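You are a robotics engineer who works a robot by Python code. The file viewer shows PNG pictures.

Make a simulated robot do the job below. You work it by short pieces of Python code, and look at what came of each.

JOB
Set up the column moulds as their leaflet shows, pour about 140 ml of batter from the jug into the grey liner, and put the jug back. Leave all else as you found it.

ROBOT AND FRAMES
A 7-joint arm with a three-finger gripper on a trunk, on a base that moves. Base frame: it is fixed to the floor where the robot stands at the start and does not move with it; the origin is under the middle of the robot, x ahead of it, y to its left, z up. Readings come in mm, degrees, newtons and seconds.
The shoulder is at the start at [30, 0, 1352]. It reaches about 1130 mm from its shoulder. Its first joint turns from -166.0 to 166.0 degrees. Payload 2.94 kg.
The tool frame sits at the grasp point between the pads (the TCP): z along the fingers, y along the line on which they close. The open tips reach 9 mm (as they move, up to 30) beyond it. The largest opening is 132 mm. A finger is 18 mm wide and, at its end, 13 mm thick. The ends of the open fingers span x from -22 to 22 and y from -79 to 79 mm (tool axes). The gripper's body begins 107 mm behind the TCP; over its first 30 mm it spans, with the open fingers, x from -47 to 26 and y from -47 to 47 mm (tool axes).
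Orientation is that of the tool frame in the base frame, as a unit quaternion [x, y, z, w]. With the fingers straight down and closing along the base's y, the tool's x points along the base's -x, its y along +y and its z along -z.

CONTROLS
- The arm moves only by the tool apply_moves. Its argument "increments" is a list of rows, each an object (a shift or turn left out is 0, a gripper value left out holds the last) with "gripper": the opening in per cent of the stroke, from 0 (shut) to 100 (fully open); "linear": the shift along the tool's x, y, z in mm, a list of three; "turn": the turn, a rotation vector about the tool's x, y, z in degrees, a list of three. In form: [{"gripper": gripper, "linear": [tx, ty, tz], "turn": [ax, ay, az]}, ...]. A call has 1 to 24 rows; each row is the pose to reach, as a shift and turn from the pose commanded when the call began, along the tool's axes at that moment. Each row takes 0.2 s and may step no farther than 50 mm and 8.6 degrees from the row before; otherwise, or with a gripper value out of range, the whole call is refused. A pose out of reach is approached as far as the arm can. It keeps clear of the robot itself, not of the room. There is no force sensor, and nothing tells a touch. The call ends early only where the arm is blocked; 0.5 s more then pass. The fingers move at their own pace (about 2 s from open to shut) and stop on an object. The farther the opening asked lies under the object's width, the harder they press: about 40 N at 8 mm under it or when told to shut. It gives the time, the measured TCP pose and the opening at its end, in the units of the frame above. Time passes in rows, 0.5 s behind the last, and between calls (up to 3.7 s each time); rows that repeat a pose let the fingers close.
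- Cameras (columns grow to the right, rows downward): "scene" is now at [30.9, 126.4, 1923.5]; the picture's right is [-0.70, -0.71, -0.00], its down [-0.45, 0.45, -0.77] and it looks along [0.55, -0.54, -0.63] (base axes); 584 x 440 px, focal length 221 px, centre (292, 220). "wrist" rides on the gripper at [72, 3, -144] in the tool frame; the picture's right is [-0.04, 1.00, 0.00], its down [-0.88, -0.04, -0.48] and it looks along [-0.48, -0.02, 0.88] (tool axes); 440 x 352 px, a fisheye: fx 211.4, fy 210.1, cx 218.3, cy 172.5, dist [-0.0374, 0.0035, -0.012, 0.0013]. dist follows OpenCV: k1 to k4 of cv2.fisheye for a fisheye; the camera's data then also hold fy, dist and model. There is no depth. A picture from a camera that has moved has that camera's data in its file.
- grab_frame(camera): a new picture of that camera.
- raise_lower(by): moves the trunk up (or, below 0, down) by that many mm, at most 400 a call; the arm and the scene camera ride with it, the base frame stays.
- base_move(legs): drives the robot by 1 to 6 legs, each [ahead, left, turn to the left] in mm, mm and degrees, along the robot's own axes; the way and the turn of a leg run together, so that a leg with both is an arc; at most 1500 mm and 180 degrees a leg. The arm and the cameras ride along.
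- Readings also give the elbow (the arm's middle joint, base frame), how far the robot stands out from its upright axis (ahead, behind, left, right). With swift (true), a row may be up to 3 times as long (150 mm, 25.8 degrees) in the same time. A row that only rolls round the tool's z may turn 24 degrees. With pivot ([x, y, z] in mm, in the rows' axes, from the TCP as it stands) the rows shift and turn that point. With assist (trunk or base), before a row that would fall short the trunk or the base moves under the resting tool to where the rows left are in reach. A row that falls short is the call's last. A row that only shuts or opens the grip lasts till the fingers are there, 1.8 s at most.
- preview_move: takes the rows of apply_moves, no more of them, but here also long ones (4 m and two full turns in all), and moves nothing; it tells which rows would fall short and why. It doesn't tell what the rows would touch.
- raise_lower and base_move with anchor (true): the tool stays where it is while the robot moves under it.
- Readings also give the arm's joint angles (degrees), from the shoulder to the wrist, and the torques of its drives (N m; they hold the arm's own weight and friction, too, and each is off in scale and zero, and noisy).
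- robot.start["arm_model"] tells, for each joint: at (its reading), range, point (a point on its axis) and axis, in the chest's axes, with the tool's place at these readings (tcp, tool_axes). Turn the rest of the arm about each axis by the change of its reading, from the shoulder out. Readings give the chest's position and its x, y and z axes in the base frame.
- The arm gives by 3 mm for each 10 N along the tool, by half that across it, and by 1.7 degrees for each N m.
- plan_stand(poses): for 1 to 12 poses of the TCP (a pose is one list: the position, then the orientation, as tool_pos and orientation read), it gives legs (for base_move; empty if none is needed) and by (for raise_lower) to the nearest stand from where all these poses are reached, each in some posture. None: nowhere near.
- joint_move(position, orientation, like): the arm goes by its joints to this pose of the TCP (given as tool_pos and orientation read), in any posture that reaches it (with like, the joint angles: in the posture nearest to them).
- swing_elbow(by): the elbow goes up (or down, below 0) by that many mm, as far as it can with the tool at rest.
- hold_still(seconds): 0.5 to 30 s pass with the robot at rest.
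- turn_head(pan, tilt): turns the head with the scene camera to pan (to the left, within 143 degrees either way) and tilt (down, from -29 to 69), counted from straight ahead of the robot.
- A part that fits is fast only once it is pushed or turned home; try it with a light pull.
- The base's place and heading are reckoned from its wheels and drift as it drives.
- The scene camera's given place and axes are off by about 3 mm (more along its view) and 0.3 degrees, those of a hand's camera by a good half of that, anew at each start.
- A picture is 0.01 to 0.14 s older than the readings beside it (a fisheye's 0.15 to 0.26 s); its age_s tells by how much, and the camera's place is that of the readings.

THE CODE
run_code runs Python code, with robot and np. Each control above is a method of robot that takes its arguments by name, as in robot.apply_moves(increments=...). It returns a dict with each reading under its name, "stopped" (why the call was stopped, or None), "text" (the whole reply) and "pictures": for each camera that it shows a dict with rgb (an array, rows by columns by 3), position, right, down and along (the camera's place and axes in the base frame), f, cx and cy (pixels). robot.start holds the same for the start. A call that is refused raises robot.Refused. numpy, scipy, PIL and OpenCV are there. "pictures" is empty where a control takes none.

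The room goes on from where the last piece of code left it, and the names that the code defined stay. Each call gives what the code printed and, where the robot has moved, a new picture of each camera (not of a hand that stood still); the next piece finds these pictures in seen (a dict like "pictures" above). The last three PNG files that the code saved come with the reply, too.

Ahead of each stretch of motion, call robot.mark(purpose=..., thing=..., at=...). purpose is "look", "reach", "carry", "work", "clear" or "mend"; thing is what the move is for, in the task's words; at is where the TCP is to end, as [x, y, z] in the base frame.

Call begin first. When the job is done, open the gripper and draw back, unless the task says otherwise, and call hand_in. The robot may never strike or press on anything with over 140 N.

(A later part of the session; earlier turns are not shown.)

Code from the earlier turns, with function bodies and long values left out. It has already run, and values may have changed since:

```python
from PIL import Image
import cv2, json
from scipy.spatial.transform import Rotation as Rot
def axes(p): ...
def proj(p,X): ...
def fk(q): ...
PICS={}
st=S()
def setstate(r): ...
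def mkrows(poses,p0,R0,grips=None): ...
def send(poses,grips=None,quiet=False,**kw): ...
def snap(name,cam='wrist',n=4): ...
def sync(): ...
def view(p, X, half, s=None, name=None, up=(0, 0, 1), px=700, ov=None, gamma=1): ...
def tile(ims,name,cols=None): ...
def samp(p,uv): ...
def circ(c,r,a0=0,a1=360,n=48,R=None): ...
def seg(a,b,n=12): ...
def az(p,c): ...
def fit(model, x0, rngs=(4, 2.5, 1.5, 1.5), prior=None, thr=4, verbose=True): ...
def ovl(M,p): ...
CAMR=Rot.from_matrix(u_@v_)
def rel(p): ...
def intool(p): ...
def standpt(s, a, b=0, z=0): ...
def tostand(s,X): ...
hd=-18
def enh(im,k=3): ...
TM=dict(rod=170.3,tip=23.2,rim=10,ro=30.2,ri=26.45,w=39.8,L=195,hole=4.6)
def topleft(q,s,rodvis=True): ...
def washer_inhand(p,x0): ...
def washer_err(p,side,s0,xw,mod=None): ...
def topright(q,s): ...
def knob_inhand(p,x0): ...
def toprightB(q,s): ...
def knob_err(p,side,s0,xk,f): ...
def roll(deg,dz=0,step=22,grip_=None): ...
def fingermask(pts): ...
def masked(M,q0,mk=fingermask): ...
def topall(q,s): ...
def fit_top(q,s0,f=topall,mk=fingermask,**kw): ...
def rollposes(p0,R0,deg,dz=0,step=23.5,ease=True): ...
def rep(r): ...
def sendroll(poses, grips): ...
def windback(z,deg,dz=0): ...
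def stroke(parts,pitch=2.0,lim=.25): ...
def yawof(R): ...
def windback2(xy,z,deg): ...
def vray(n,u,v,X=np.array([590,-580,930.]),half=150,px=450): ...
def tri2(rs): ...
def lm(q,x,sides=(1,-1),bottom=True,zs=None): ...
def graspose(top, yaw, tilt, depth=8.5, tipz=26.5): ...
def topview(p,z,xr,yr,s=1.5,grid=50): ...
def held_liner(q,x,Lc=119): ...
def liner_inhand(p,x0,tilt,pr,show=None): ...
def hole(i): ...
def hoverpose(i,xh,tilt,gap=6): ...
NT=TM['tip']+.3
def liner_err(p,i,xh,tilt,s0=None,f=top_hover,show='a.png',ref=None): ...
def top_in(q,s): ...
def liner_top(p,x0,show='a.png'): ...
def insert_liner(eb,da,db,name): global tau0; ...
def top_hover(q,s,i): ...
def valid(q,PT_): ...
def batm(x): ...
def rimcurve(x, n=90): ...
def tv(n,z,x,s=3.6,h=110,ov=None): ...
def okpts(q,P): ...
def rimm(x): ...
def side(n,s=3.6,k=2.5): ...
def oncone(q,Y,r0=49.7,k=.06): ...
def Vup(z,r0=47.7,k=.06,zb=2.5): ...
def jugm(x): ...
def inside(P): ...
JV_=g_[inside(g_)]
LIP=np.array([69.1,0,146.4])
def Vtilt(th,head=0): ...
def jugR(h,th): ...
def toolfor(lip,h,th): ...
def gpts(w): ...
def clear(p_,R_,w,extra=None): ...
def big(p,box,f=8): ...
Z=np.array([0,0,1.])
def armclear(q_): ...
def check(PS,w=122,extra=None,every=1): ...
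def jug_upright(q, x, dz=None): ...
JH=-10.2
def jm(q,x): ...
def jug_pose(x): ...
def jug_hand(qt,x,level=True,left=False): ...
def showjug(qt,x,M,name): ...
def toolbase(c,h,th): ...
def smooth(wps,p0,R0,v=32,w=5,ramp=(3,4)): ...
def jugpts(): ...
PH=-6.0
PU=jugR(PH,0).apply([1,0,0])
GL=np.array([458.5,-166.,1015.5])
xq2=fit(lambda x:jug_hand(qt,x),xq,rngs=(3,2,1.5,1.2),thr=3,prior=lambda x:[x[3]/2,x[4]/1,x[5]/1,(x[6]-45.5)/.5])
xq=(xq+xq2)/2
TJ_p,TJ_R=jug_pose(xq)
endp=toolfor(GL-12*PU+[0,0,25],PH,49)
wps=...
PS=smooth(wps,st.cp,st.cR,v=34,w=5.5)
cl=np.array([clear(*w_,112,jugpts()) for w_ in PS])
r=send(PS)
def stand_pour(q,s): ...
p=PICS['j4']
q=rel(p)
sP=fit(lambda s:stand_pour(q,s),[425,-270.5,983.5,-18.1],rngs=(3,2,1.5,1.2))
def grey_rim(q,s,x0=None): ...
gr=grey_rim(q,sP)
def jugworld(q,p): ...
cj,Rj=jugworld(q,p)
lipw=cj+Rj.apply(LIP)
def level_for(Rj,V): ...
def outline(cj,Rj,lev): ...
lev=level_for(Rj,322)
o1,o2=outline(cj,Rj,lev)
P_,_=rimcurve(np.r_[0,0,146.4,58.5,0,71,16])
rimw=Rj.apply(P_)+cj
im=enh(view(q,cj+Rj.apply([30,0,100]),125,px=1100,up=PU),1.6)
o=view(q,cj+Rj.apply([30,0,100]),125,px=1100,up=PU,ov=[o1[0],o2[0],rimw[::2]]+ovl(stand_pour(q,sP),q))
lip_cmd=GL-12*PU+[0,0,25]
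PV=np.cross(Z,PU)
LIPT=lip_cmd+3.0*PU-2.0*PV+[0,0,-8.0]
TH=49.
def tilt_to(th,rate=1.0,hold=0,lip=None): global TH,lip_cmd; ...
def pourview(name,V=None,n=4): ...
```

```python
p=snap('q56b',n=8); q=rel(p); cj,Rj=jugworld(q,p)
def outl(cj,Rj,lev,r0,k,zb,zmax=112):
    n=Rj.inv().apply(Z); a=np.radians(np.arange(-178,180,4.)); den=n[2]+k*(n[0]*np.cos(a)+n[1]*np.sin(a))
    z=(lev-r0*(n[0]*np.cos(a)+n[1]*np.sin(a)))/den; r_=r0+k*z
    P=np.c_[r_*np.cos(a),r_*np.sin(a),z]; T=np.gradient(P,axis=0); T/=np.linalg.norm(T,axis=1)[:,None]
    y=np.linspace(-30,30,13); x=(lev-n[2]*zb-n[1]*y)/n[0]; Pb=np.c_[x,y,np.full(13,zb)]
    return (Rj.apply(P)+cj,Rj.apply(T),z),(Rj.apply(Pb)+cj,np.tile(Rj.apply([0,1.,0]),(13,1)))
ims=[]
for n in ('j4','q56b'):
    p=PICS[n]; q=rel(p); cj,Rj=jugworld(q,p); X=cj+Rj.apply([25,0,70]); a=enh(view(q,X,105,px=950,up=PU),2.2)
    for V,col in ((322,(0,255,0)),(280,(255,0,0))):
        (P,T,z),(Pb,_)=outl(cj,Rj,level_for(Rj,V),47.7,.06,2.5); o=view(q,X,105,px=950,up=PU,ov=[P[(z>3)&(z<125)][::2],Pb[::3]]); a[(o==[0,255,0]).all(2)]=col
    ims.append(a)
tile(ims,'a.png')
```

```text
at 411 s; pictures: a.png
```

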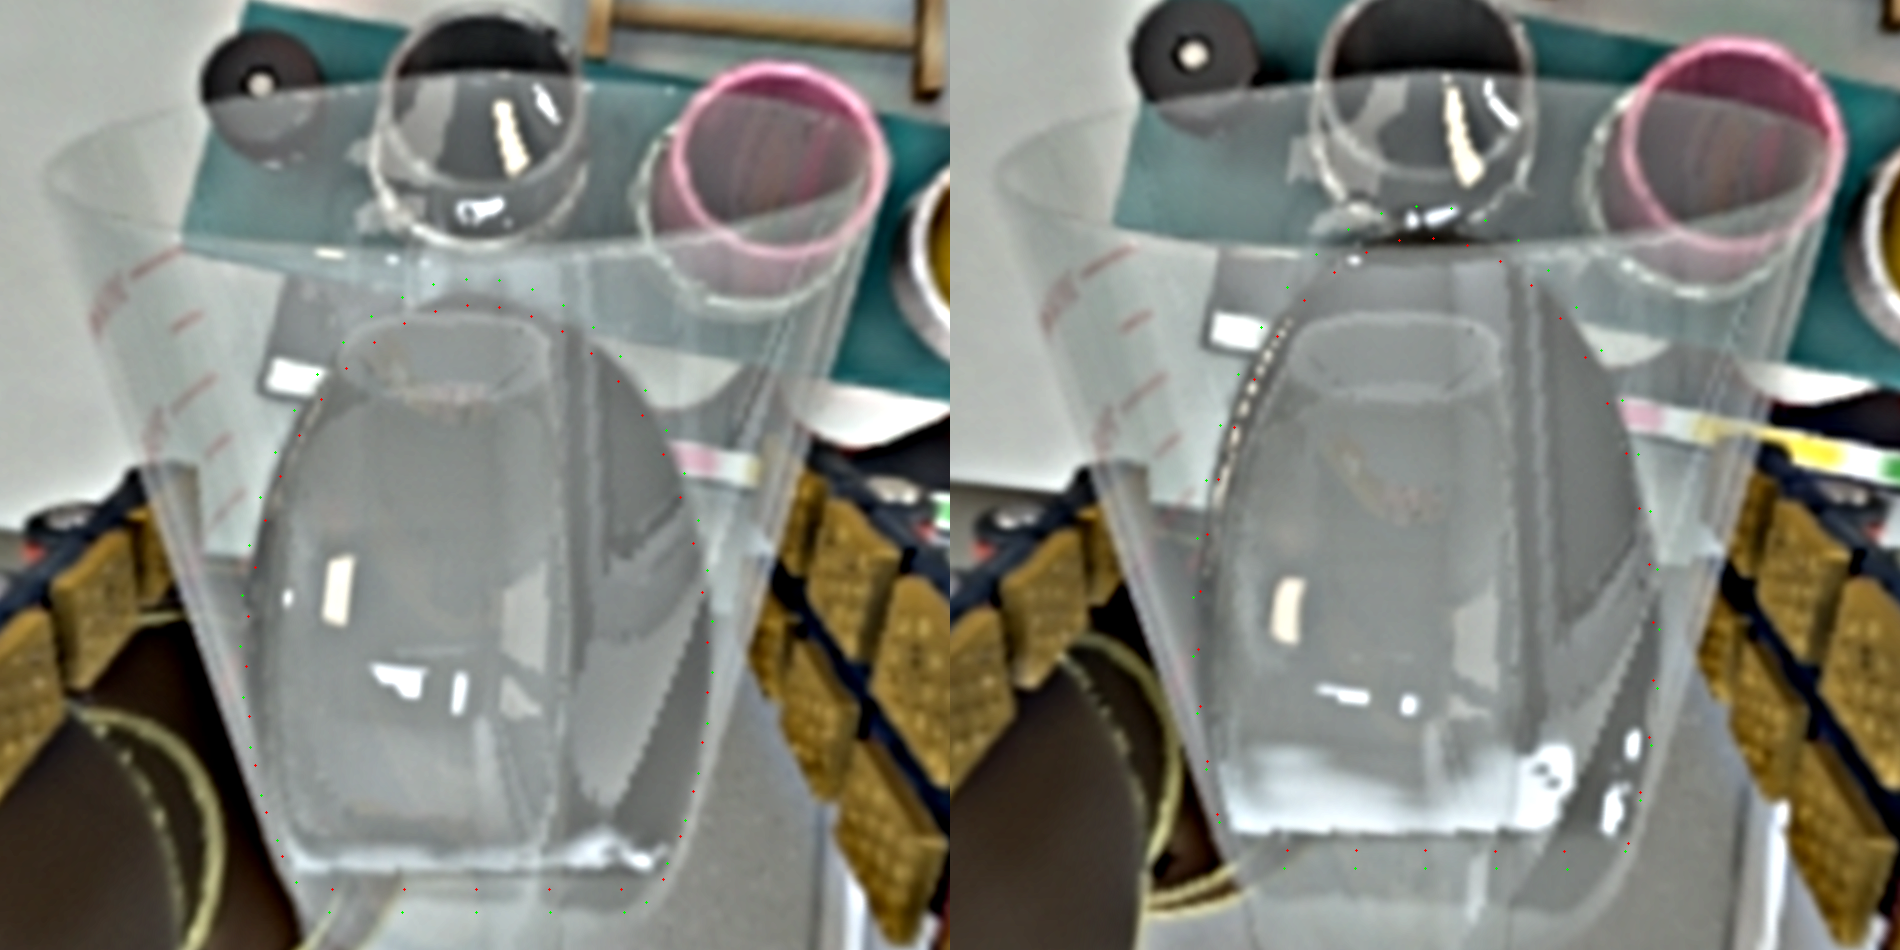

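```python
def Vcone(n,lev,r0,k,zb):
    # volume under the plane n.P=lev in the cone (no spout), ml
    z=np.linspace(zb,146.4,600); r_=r0+k*z; s=np.hypot(n[0],n[1])
    d=np.clip((lev-n[2]*z)/max(s,1e-6)/r_,-1,1); A=r_**2*(np.pi-np.arccos(d)+d*np.sqrt(1-d*d))
    return np.trapezoid(A,z)/1000 if hasattr(np,'trapezoid') else np.trapz(A,z)/1000
from scipy.optimize import brentq
def levV(n,V,r0,k,zb): return brentq(lambda l:Vcone(n,l,r0,k,zb)-V,-70,160,xtol=1e-9)
def tilt_curves(q,cj,Rj,V,r0,k,zb,dth=0,dro=0,idx=None):
    n=(Rj*Rot.from_rotvec(np.radians([0,dth,0]))).inv().apply(Z); n=n+[0,np.radians(dro),0]; n/=np.linalg.norm(n); lev=levV(n,V,r0,k,zb)
    a=np.radians(np.arange(-100,101,4.)); den=n[2]+k*(n[0]*np.cos(a)+n[1]*np.sin(a))
    z=(lev-r0*(n[0]*np.cos(a)+n[1]*np.sin(a)))/den; r_=r0+k*z
    P=np.c_[r_*np.cos(a),r_*np.sin(a),z]; T=np.gradient(P,axis=0); T/=np.linalg.norm(T,axis=1)[:,None]
    if idx is None: return (z>22)&(z<114)
    y=np.linspace(-28,28,15); x=(lev-n[2]*zb-n[1]*y)/n[0]; Pb=np.c_[x,y,np.full(15,zb)]
    return [(q,(Rj.apply(P[idx])+cj,Rj.apply(T[idx]))),(q,(Rj.apply(Pb)+cj,np.tile(Rj.apply([0,1.,0]),(15,1))))]
VW={}
for n in ('j4','q56b'):
    q=rel(PICS[n]); cj,Rj=jugworld(q,PICS[n]); VW[n]=(q,cj,Rj,tilt_curves(q,cj,Rj,285,47.7,.06,6))
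qu=intool(PICS['j3'])
def jointm(x):
    V,r45,k,zb,dth,dro=x; r0=r45-45*k; M=[]
    for n,(q,cj,Rj,idx) in VW.items(): M+=tilt_curves(q,cj,Rj,V,r0,k,zb,dth,dro,idx)
    zl=((V*1000*3*k/np.pi+(r0+k*zb)**3)**(1/3)-r0)/k; rl=r0+k*zl; c,R=TJ_p,TJ_R
    M+=[(qu,circ(c+R.apply([0,0,zl]),rl,-85,85,36,R)),(qu,circ(c+R.apply([0,0,zl]),rl,205,245,10,R))]
    return M
for x0 in ([285,50.4,.06,7,0,0],[295,50.4,.07,5,-.5,0]):
    xv=fit(jointm,x0,rngs=(4,3,2,1.5),thr=3,prior=lambda x:[(x[1]-50.4)/.3,(x[2]-.063)/.01,(x[3]-4)/3,x[4]/.7,x[5]/.7]); print(xv.round(3))
ims=[]
for n,(q,cj,Rj,idx) in VW.items():
    X=cj+Rj.apply([25,0,70]); a=enh(view(q,X,105,px=950,up=PU),2.2); o=view(q,X,105,px=950,up=PU,ov=ovl(jointm(xv),q)); a[(o==[0,255,0]).all(2)]=[0,255,0]; ims.append(a)
tile(ims,'a.png')
```

```text
fit [269.9, 50.25, 0.07, 9.54, -1.43, -0.07] sd [1.82, 0.1, 0.01, 0.17, 0.24, 0.11] n 152 / 169 med 0.25
[269.9  50.2   0.1   9.5  -1.4  -0.1]
fit [298.82, 50.08, 0.06, 5.54, -1.53, 0.08] sd [2.4, 0.09, 0.01, 0.21, 0.25, 0.11] n 139 / 169 med 0.29
[298.8  50.1   0.1   5.5  -1.5   0.1]
at 411 s; pictures: a.png
```

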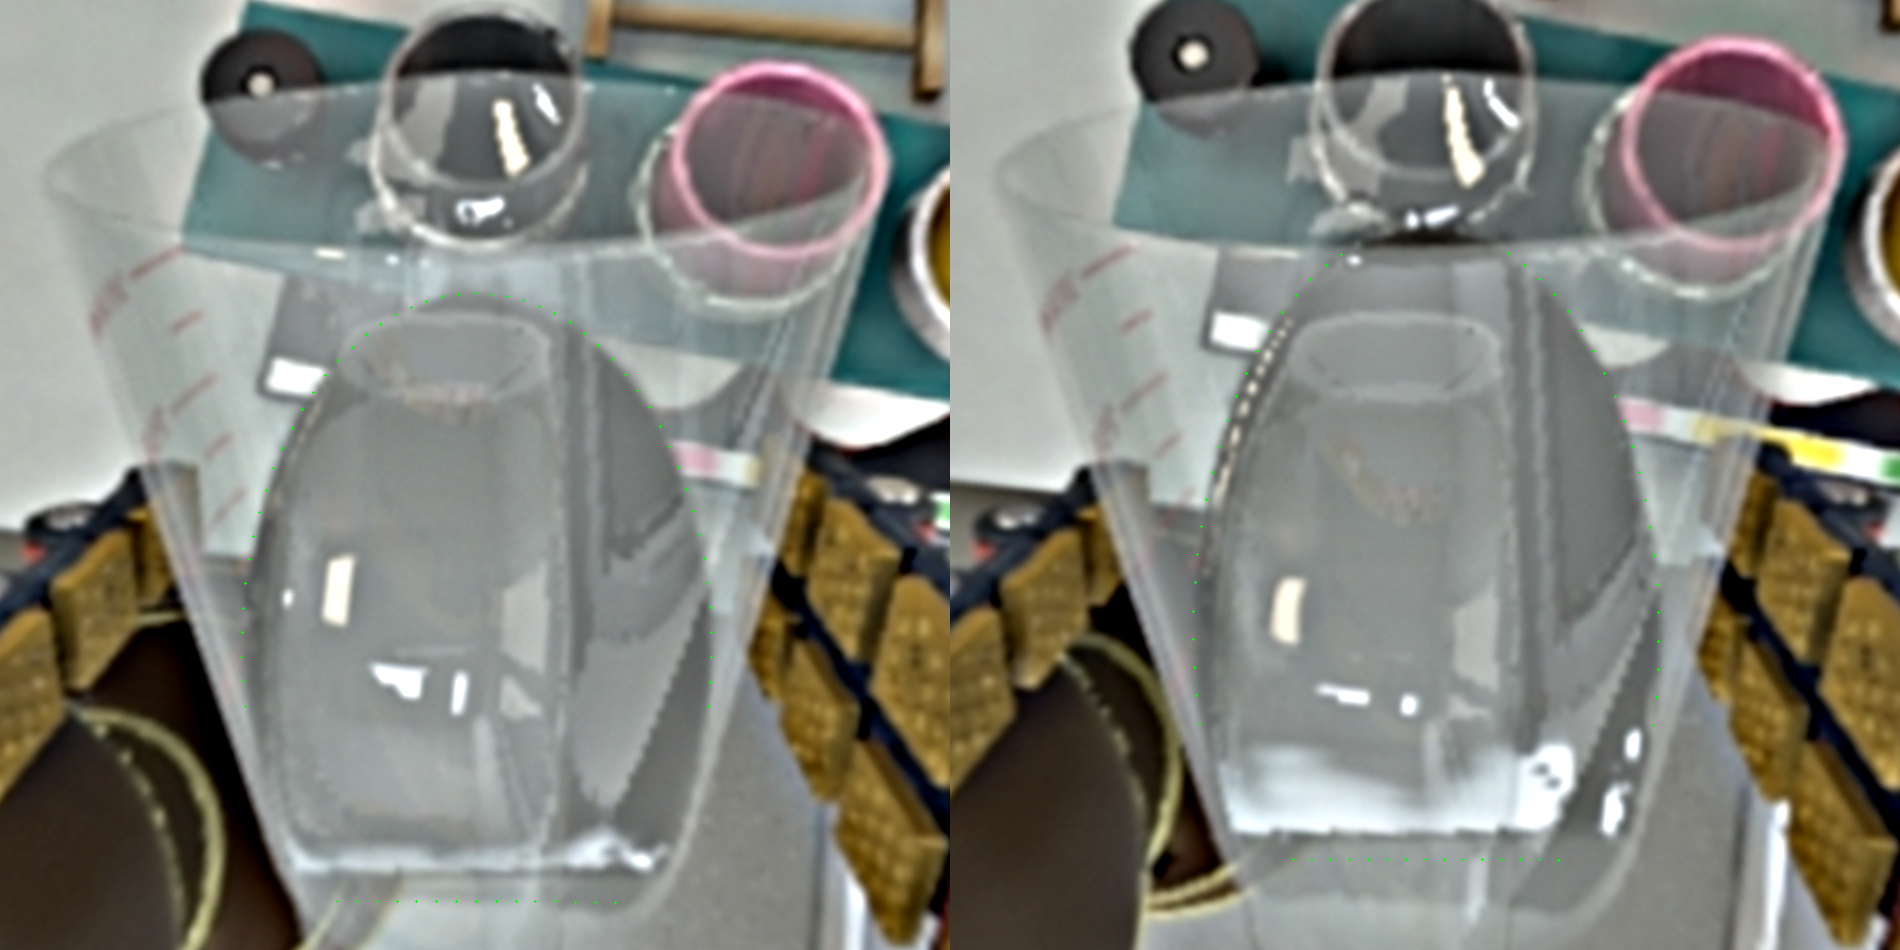

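```python
robot.mark(purpose='work',thing='pour batter into the grey liner',at=toolfor(LIPT,PH,66)[0].tolist())
tilt_to(60.5,rate=.6)
a,b=pourview('q60'); tile([a,b],'a.png')
```

```text
t 412.9 tilt 60.5 meas 60.56 w 111.3 None
at 414 s; pictures: scene, wrist, a.png
```

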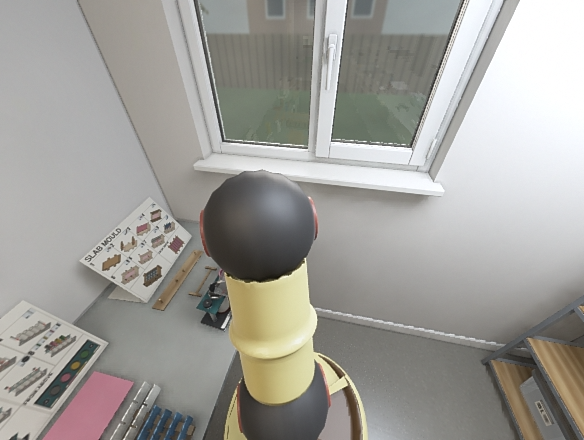

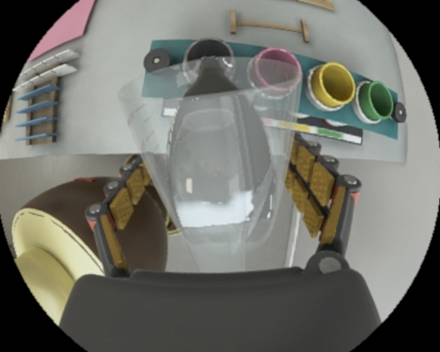

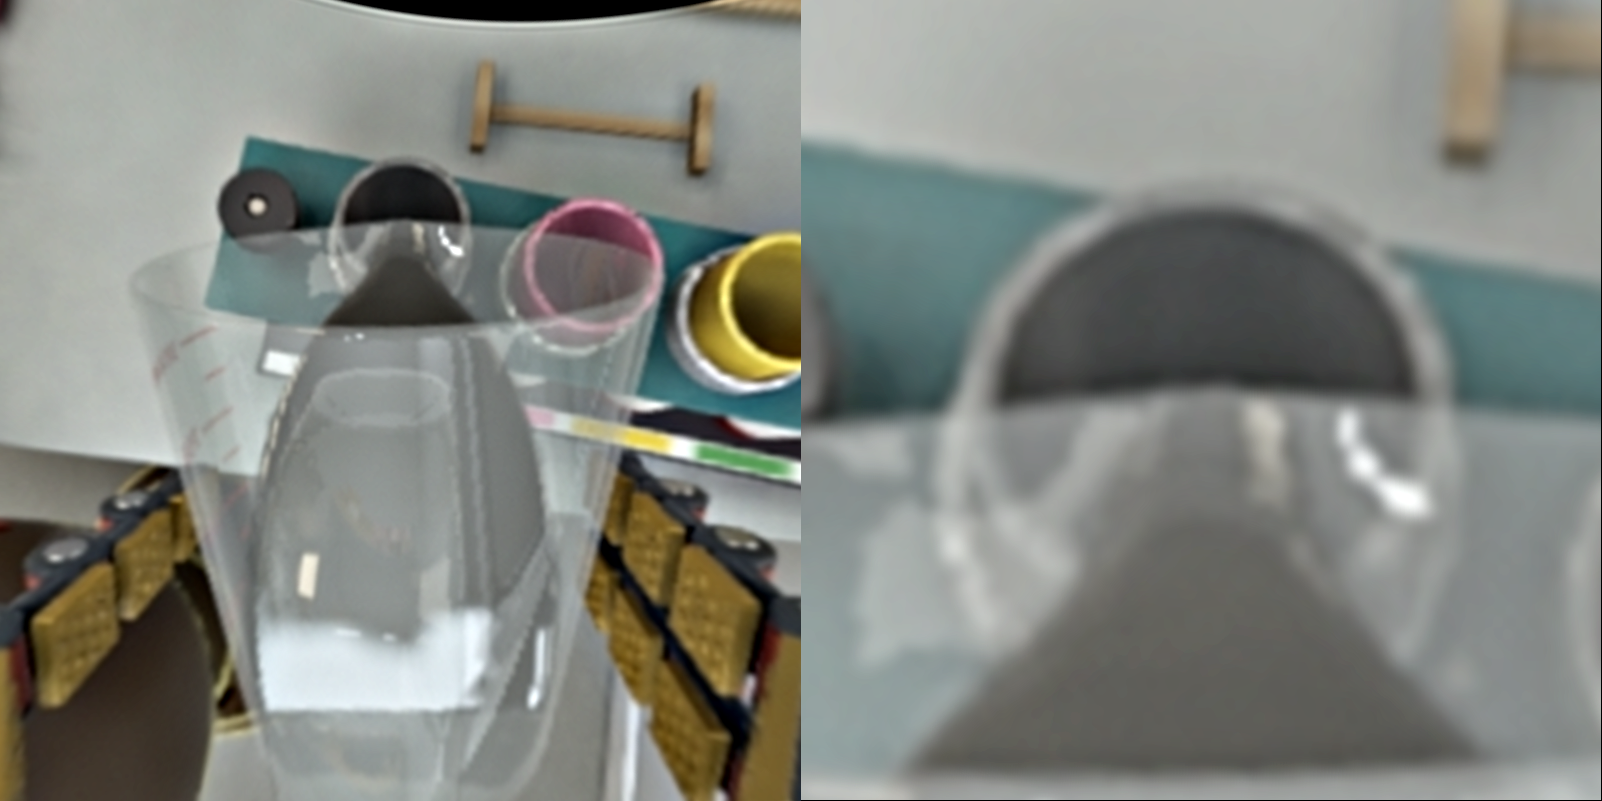

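```python
V0,r45_,k_,zb_,dth_,dro_=xv; r0_=r45_-45*k_
def jugvol(name,Vg,show=False):
    p=PICS[name]; q=rel(p); cj,Rj=jugworld(q,p); idx=tilt_curves(q,cj,Rj,Vg,r0_,k_,zb_,dth_,dro_)
    out=[]
    m=lambda x:tilt_curves(q,cj,Rj,x[0],r0_,k_,zb_,dth_,dro_,idx)[:1]
    x=fit(m,[Vg],rngs=(4,3,2,1.5),thr=3,verbose=False)
    X=cj+Rj.apply([25,0,80]); a=enh(view(q,X,115,px=800,up=PU),2.); o=view(q,X,115,px=800,up=PU,ov=[c[1][0] for c in tilt_curves(q,cj,Rj,x[0],r0_,k_,zb_,dth_,dro_,idx)]); a[(o==[0,255,0]).all(2)]=[0,255,0]
    return x[0],a
for n in ('j4','q56b','q60'): print(n,jugvol(n,295)[0])
a,b=pourview('q60b',n=6); V,a=jugvol('q60b',290); print(V); tile([a,b],'a.png')
```

```text
j4 298.3560172247111
q56b 298.45645356470664
q60 291.5623080169523
281.5214989476051
at 414 s; pictures: a.png
```

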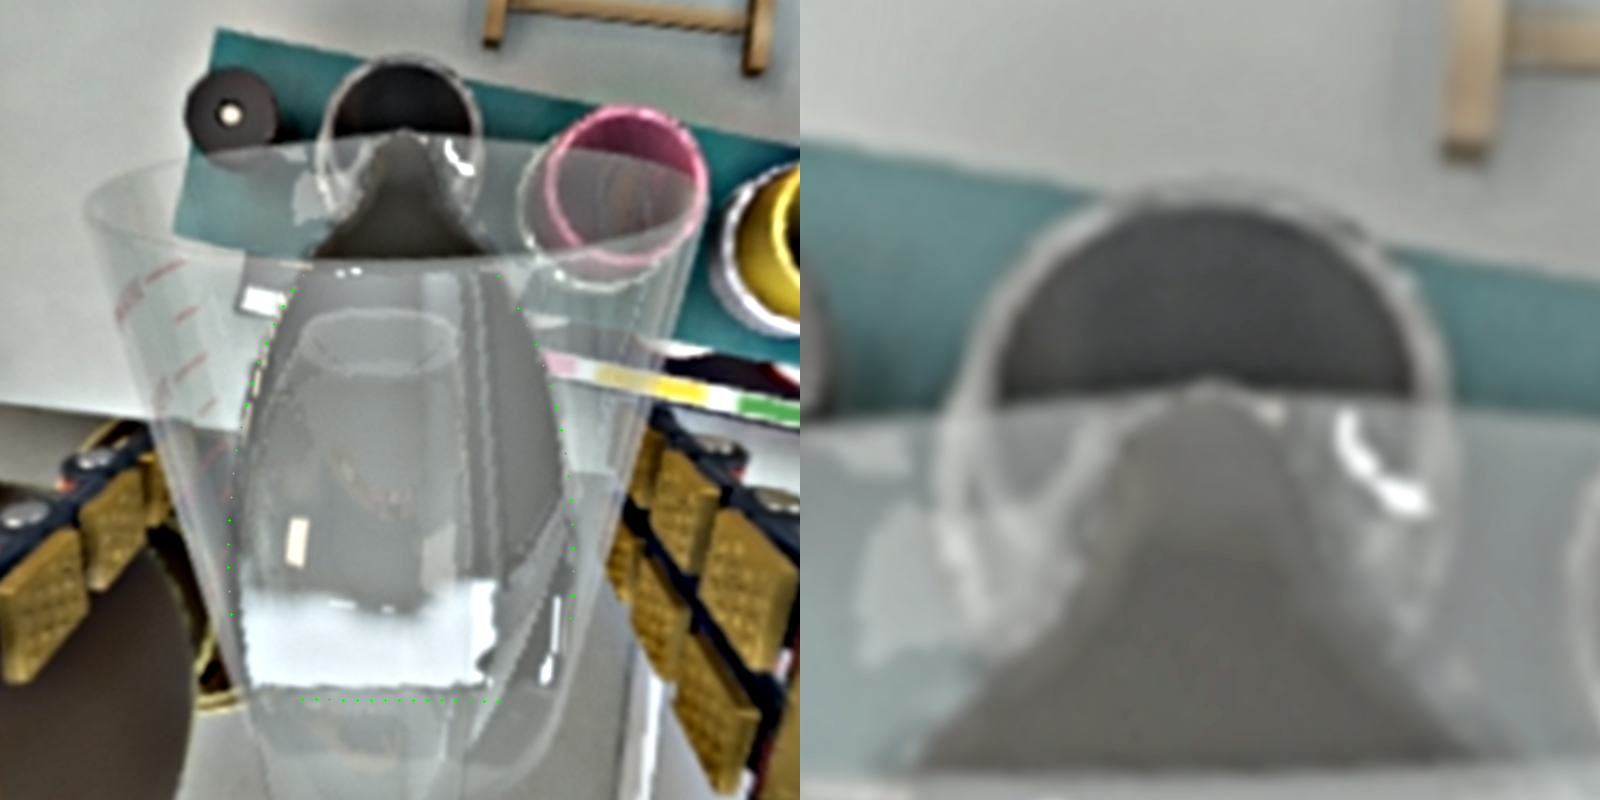

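```python
tilt_to(62.5,rate=.3)
a,b=pourview('q62',n=4); V,a=jugvol('q62',265); print(V)
ps=snap('q62s','scene',n=4)
tile([a,b,view(ps,gr,110,px=800)],'a.png')
```

```text
t 415.8 tilt 62.5 meas 62.77 w 111.3 None
262.4160124053923
at 419 s; pictures: scene, wrist
```

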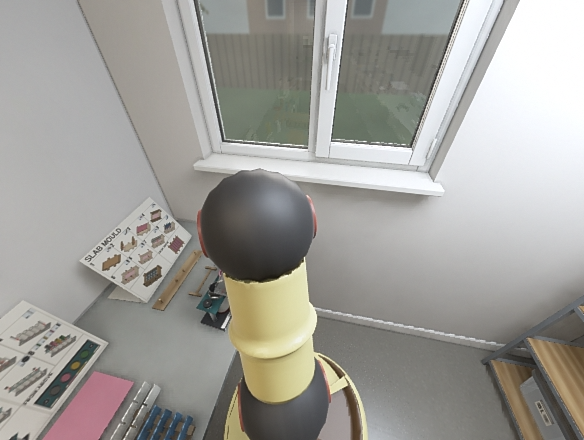

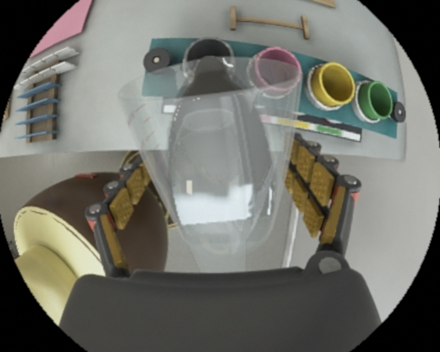

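```python
a0,b0=a,b
a,b=pourview('q62b',n=4); V,a=jugvol('q62b',245); print(V)
ps=snap('q62s','scene',n=4)
tile([b0,b,a,view(ps,gr,110,px=800)],'a.png',2)
```

```text
266.68129996516507
at 419 s; pictures: a.png
```

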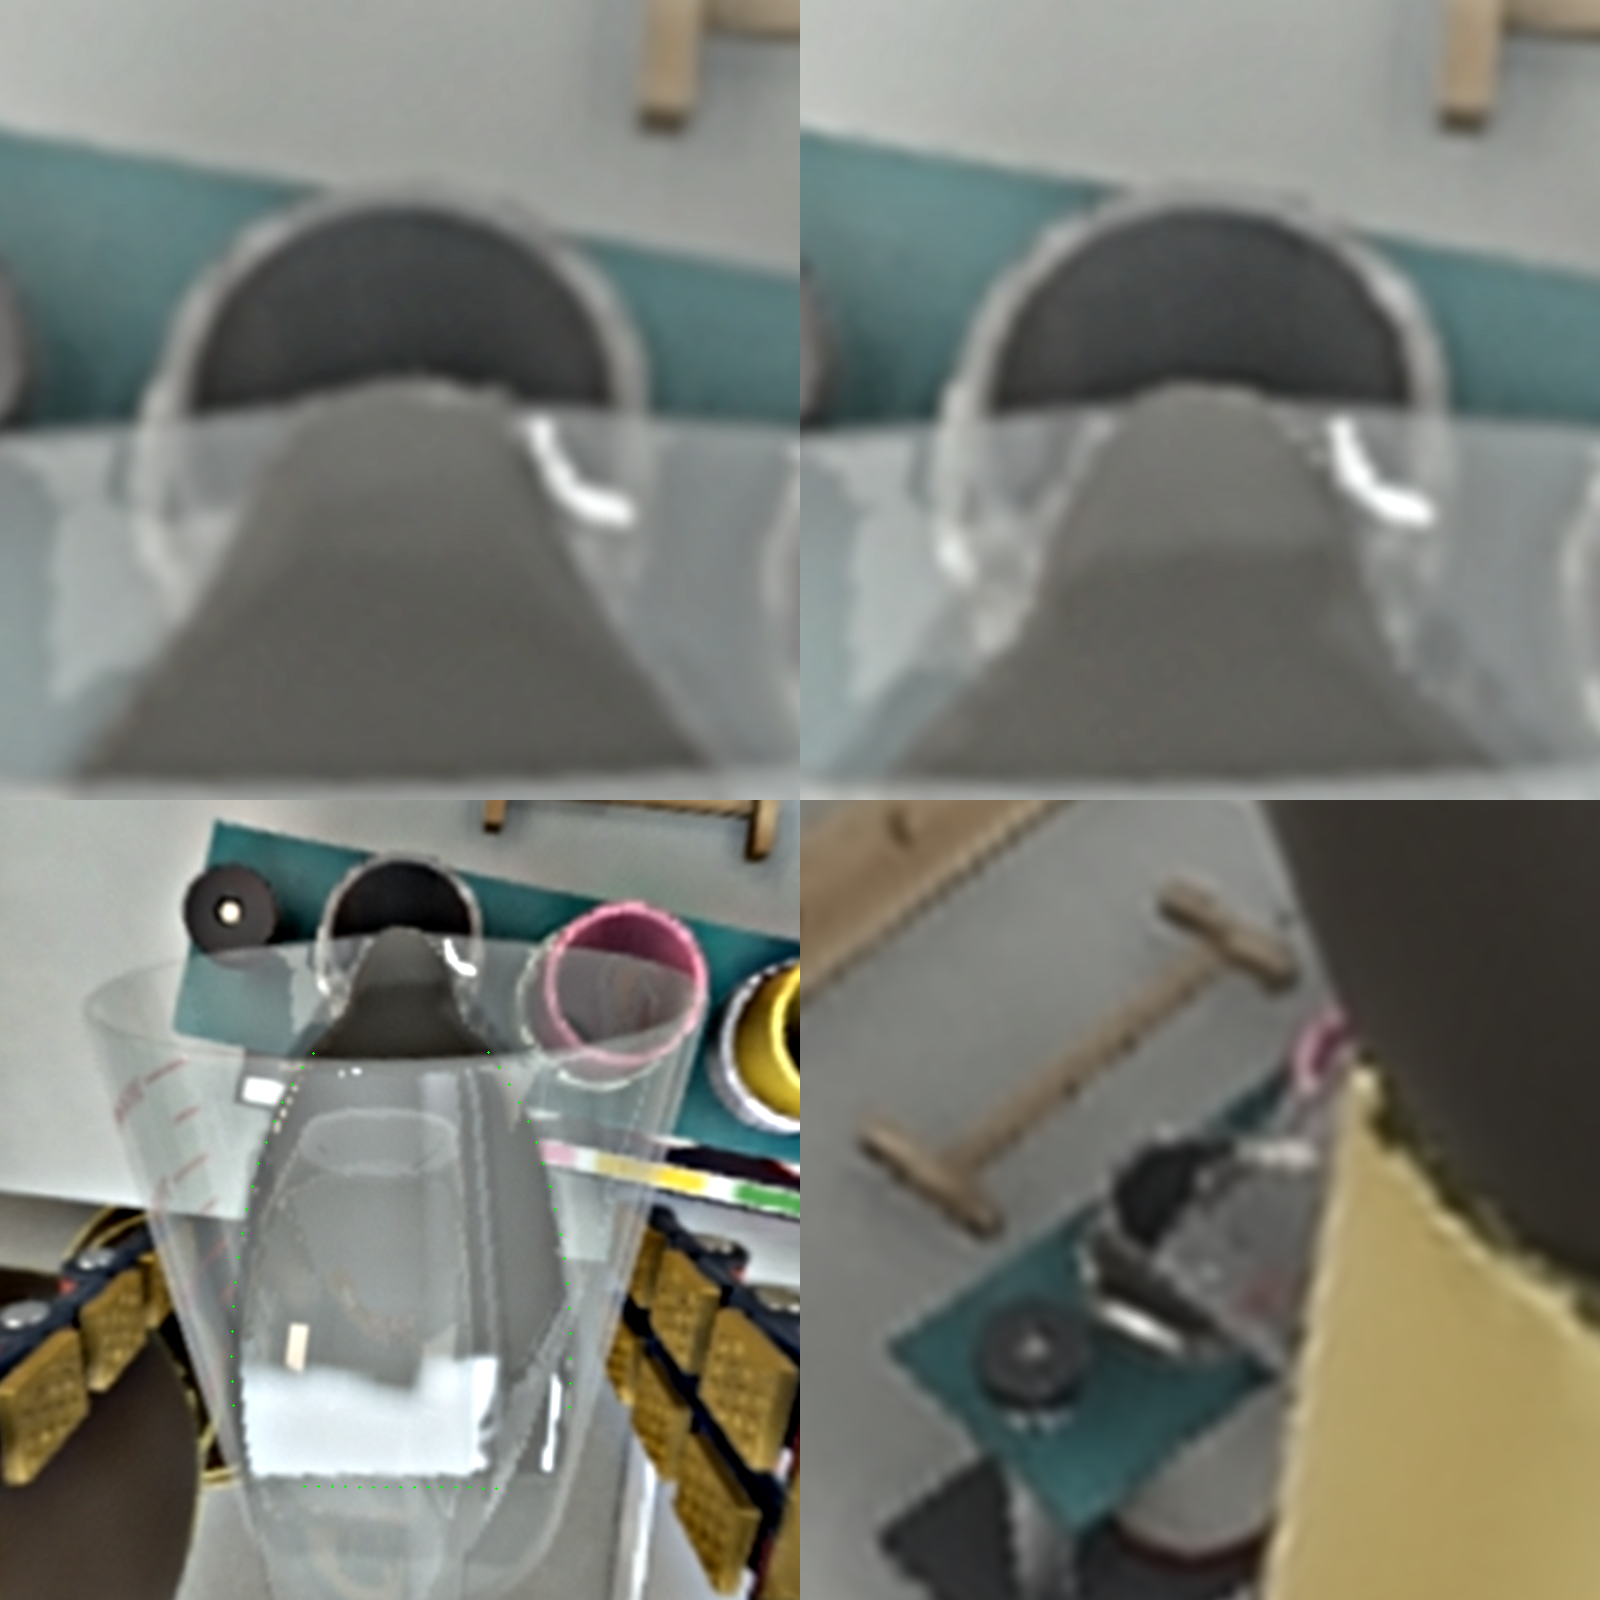

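```python
def chord_u(name,ug):
    qt=intool(PICS[name]); us=np.arange(ug-9,ug+9,.1); ys=np.arange(-24,30,1.5)
    P=np.array([[u,y,zb_] for y in ys for u in us]); I=samp(qt,proj(qt,TJ_R.apply(P)+TJ_p).reshape(len(ys),len(us),2)).mean(2)
    g=(I[:,10:]-I[:,:-10]); k=g.argmax(1); good=g.max(1)>.5*np.percentile(g.max(1),80)
    return float(np.median(us[5:-5][k[good]])),round(float(g.max(1)[good].mean()),1),int(good.sum())
def nvec(th): t=np.radians(th+dth_); return np.array([-np.sin(t),0,np.cos(t)])
def upred(th,V): n=nvec(th); return (levV(n,V,r0_,k_,zb_)-n[2]*zb_)/n[0]
def Vfrom(th,u): n=nvec(th); return Vcone(n,n[0]*u+n[2]*zb_,r0_,k_,zb_)
THS=dict(j4=49,q56=56,q56b=56,q60=60.5,q60b=60.5,q62=62.5,q62b=62.5)
for n,th in THS.items():
    up_=upred(th,V0); u=chord_u(n,up_+7); print(n,th,'pred for V0',round(up_,2),'bright edge',u,'diff',round(u[0]-up_,2))
print([(th,round(Vfrom(th,upred(th,260)+1)-260,1)) for th in (60,64,68)])
```

```text
j4 49 pred for V0 -34.46 bright edge (-27.05997012353705, 13.1, 32) diff 7.4
q56 56 pred for V0 -24.86 bright edge (-18.05675066296038, 20.3, 36) diff 6.8
q56b 56 pred for V0 -24.86 bright edge (-17.956750662960378, 23.3, 36) diff 6.9
q60 60.5 pred for V0 -18.95 bright edge (-12.851554572051278, 18.1, 36) diff 6.1
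q60b 60.5 pred for V0 -18.95 bright edge (-12.601554572051274, 21.4, 36) diff 6.35
q62 62.5 pred for V0 -16.33 bright edge (-8.884566473212171, 18.9, 36) diff 7.45
q62b 62.5 pred for V0 -16.33 bright edge (-8.78456647321217, 18.5, 36) diff 7.55
[(60, np.float64(-9.4)), (64, np.float64(-10.3)), (68, np.float64(-11.4))]
at 419 s; pictures: none, as the robot has not moved
```

```python
def delta(th): return 7.4-(th-49)*.085
HIST=[]
def reading(name,n=3):
    p=snap(name,n=n); THS[name]=TH; Vg=HIST[-1][2] if HIST else 285
    u=chord_u(name,upred(TH,Vg)+delta(TH)+1.5); V=Vfrom(TH,u[0]-delta(TH)); HIST.append((name,TH,V))
    print(name,'t',st.r['time_s'],'tilt',TH,'edge',np.round(u,2),'left',round(V),'poured',round(V0-V)); return V
robot.mark(purpose='work',thing='pour batter into the grey liner',at=toolfor(LIPT,PH,67)[0].tolist())
tilt_to(65,rate=.3); reading('q65a')
r=robot.hold_still(seconds=1.5); setstate(r); reading('q65b')
def lview(name): return enh(view(rel(PICS[name]),gr,42,up=PU,px=600,gamma=.7),1.5)
def jview(name):
    q=rel(PICS[name]); cj,Rj=jugworld(q,PICS[name]); return enh(view(q,cj+Rj.apply([25,0,80]),120,px=600,up=PU),1.8)
tile([lview('q65a'),lview('q65b'),jview('q65a'),jview('q65b')],'a.png',2)
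```

```text
t 420.7 tilt 65 meas 65.09 w 111.3 None
q65a t 420.7 tilt 65 edge [-3.  19.3 36. ] left 255 poured 44
q65b t 422.9 tilt 65 edge [-1.3 20.  36. ] left 237 poured 61
at 423 s; pictures: scene, wrist, a.png
```

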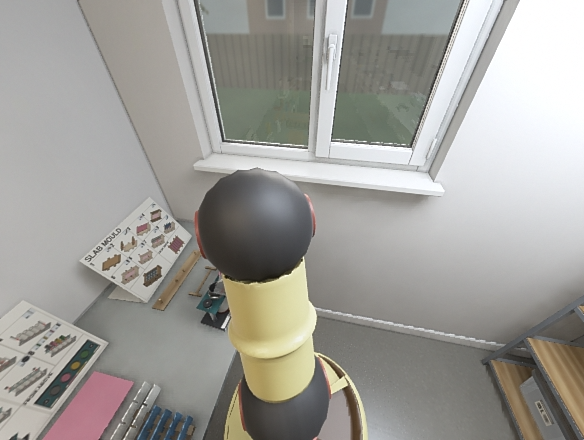

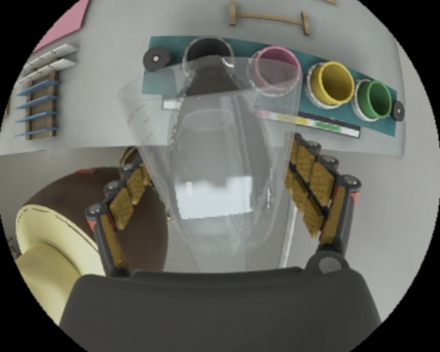

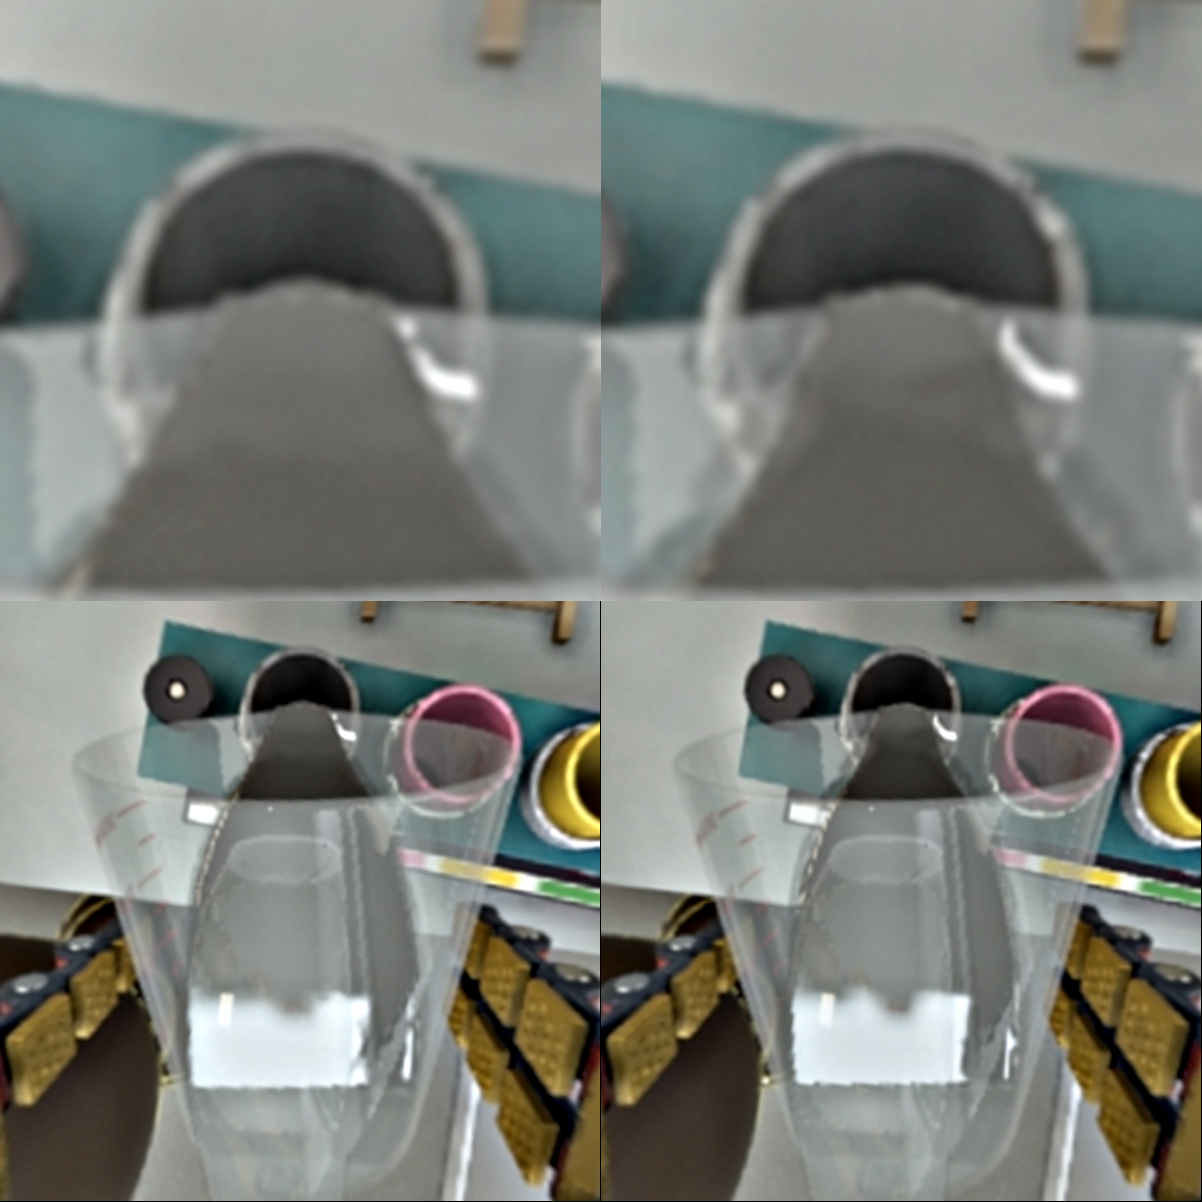

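```python
reading('q65c')
tilt_to(67,rate=.3); reading('q67a')
r=robot.hold_still(seconds=1.5); setstate(r); reading('q67b')
tile([lview('q65c'),lview('q67a'),lview('q67b'),jview('q67b')],'a.png',2)
```

```text
q65c t 422.9 tilt 65 edge [ 0.1 21.  36. ] left 223 poured 76
t 428.6 tilt 67 meas 67.17 w 111.3 None
q67a t 428.6 tilt 67 edge [ 2.7 14.3 36. ] left 219 poured 80
q67b t 430.5 tilt 67 edge [ 5.2 20.8 36. ] left 194 poured 105
at 431 s; pictures: scene, wrist, a.png
```

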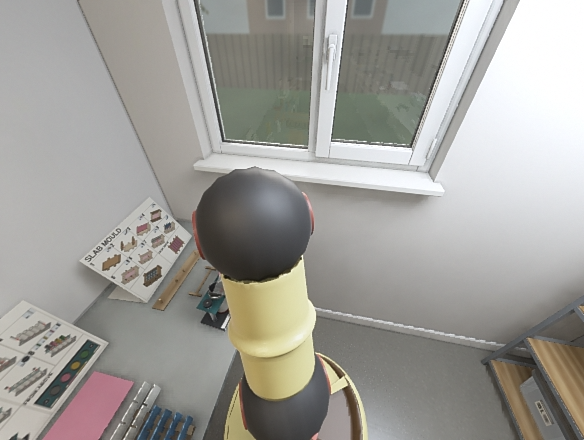

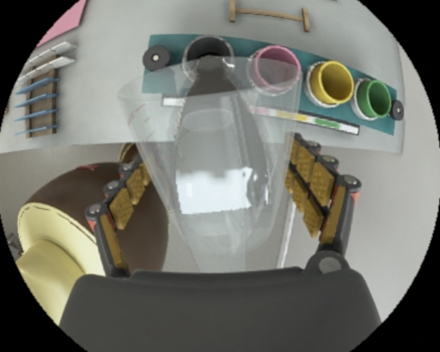

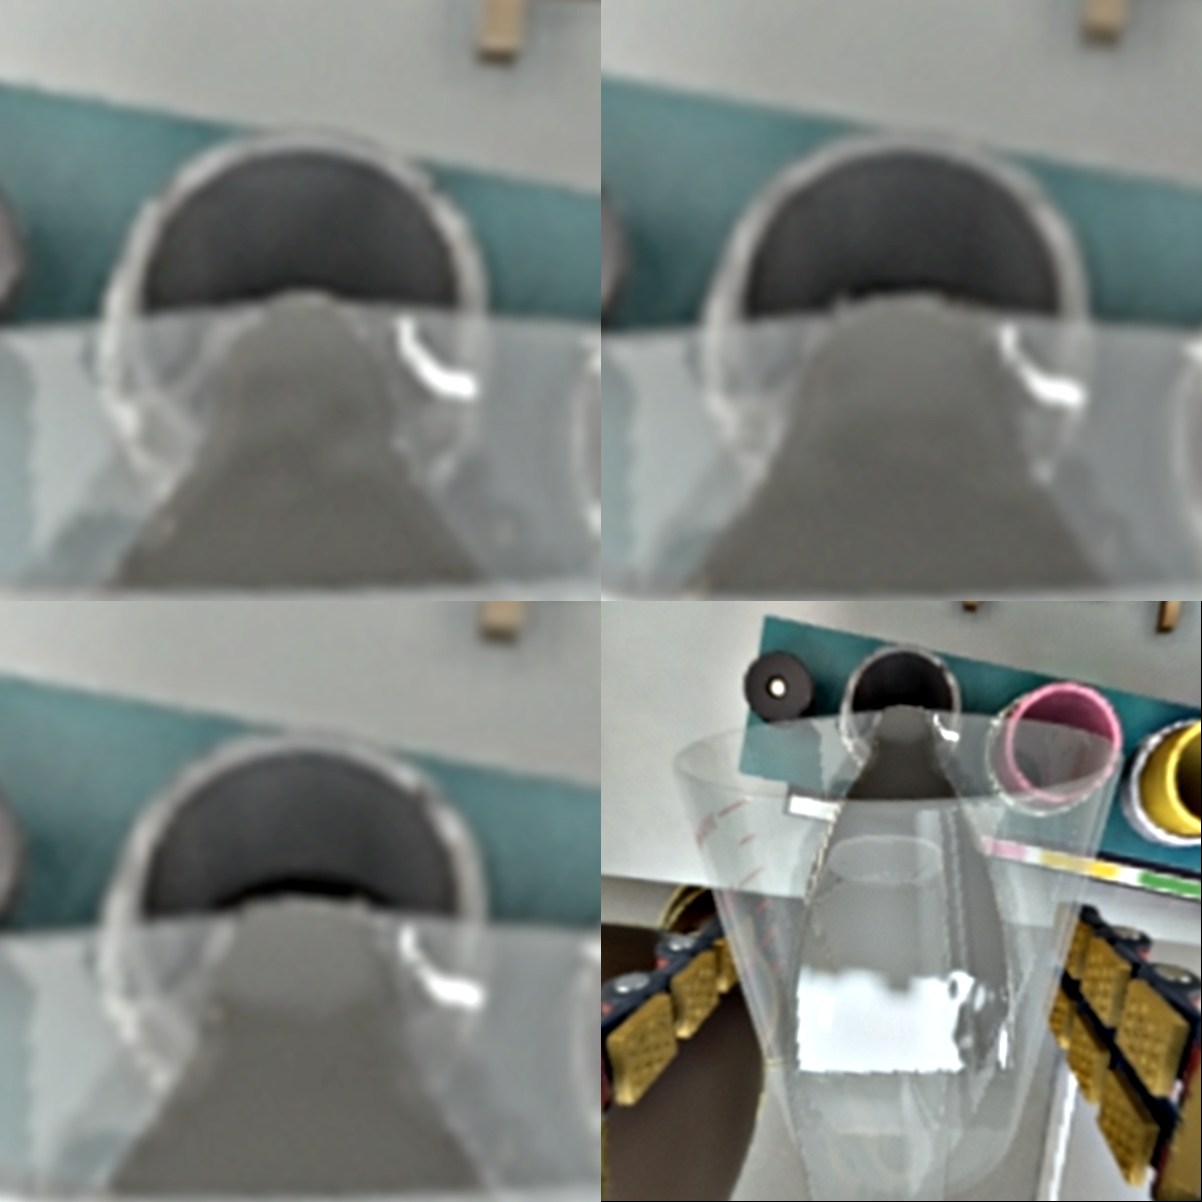

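```python
reading('q67c',n=8)
def level_profile(name,show=True,ang=35):
    p=PICS[name]; q=rel(p); s=fit(lambda s:stand_pour(q,s),sP,rngs=(3,2,1.5,1.2),verbose=False)
    c=standpt(s,-110.3,.5,34.5); m=lambda x:[(q,circ(x,22.2,PH-75,PH+75,24))]
    g=fit(m,c,rngs=(2,1.5,1.2),prior=lambda x:[(x[2]-c[2])/.2,(x[0]-c[0])/1.5,(x[1]-c[1])/1.5],verbose=False)
    a=az(q,g[:2])+180; ds=np.arange(0,80,.5); an=np.radians(a+np.arange(-70,70.1,1.))
    P=np.array([[g[0]+22.2*np.cos(t),g[1]+22.2*np.sin(t),g[2]-d] for d in ds for t in an]); I=samp(q,proj(q,P).reshape(len(ds),len(an),2))
    prof=I[:,70-ang:71+ang].mean((1,2))
    im=cv2.resize(np.clip((I-20)*3.5,0,255).astype('u1'),None,fx=4,fy=4,interpolation=cv2.INTER_CUBIC)
    for d in range(0,80,10): cv2.line(im,(0,d*8),(12,d*8),(0,255,0),1); cv2.putText(im,str(d),(14,d*8+5),0,.45,(0,255,0),1)
    cv2.putText(im,name,(250,15),0,.5,(0,255,0),1)
    return ds,prof,im,g
ims=[]
for n in ('q65c','q67b','q67c'):
    ds,prof,im,g=level_profile(n); ims.append(im); print(n,g.round(1),np.round(prof[40:150:4],1).tolist())
tile(ims,'a.png'); Image.fromarray(enh(view(rel(PICS['q67c']),gr,35,up=PU,px=900,gamma=.55),2)).save('b.png')
```

```text
q67c t 430.5 tilt 67 edge [ 5.  19.4 36. ] left 195 poured 103
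q65c [ 456.2 -167.7 1017.5] [42.7, 41.5, 40.2, 39.1, 38.1, 37.0, 36.1, 35.1, 34.2, 33.2, 32.3, 31.4, 30.6, 29.8, 29.1, 28.5, 28.0, 27.7, 28.1, 30.8, 37.4, 47.9, 61.0, 73.8, 83.5, 89.0, 91.0, 91.1]
q67b [ 455.7 -167.6 1017.6] [42.3, 41.0, 39.8, 38.7, 37.7, 36.6, 35.6, 34.6, 33.7, 32.8, 32.0, 31.3, 30.7, 30.2, 29.5, 28.4, 26.6, 23.8, 20.0, 16.0, 12.8, 11.6, 13.1, 18.0, 26.5, 37.9, 50.7, 62.9]
q67c [ 455.8 -167.7 1017.4] [44.3, 42.7, 41.2, 39.8, 38.4, 37.1, 35.8, 34.6, 33.5, 32.4, 31.4, 30.4, 29.0, 27.0, 24.0, 20.2, 16.1, 12.7, 10.8, 10.3, 10.8, 12.0, 13.6, 15.5, 18.1, 21.8, 27.6, 35.9]
at 433 s; pictures: a.png, b.png
```

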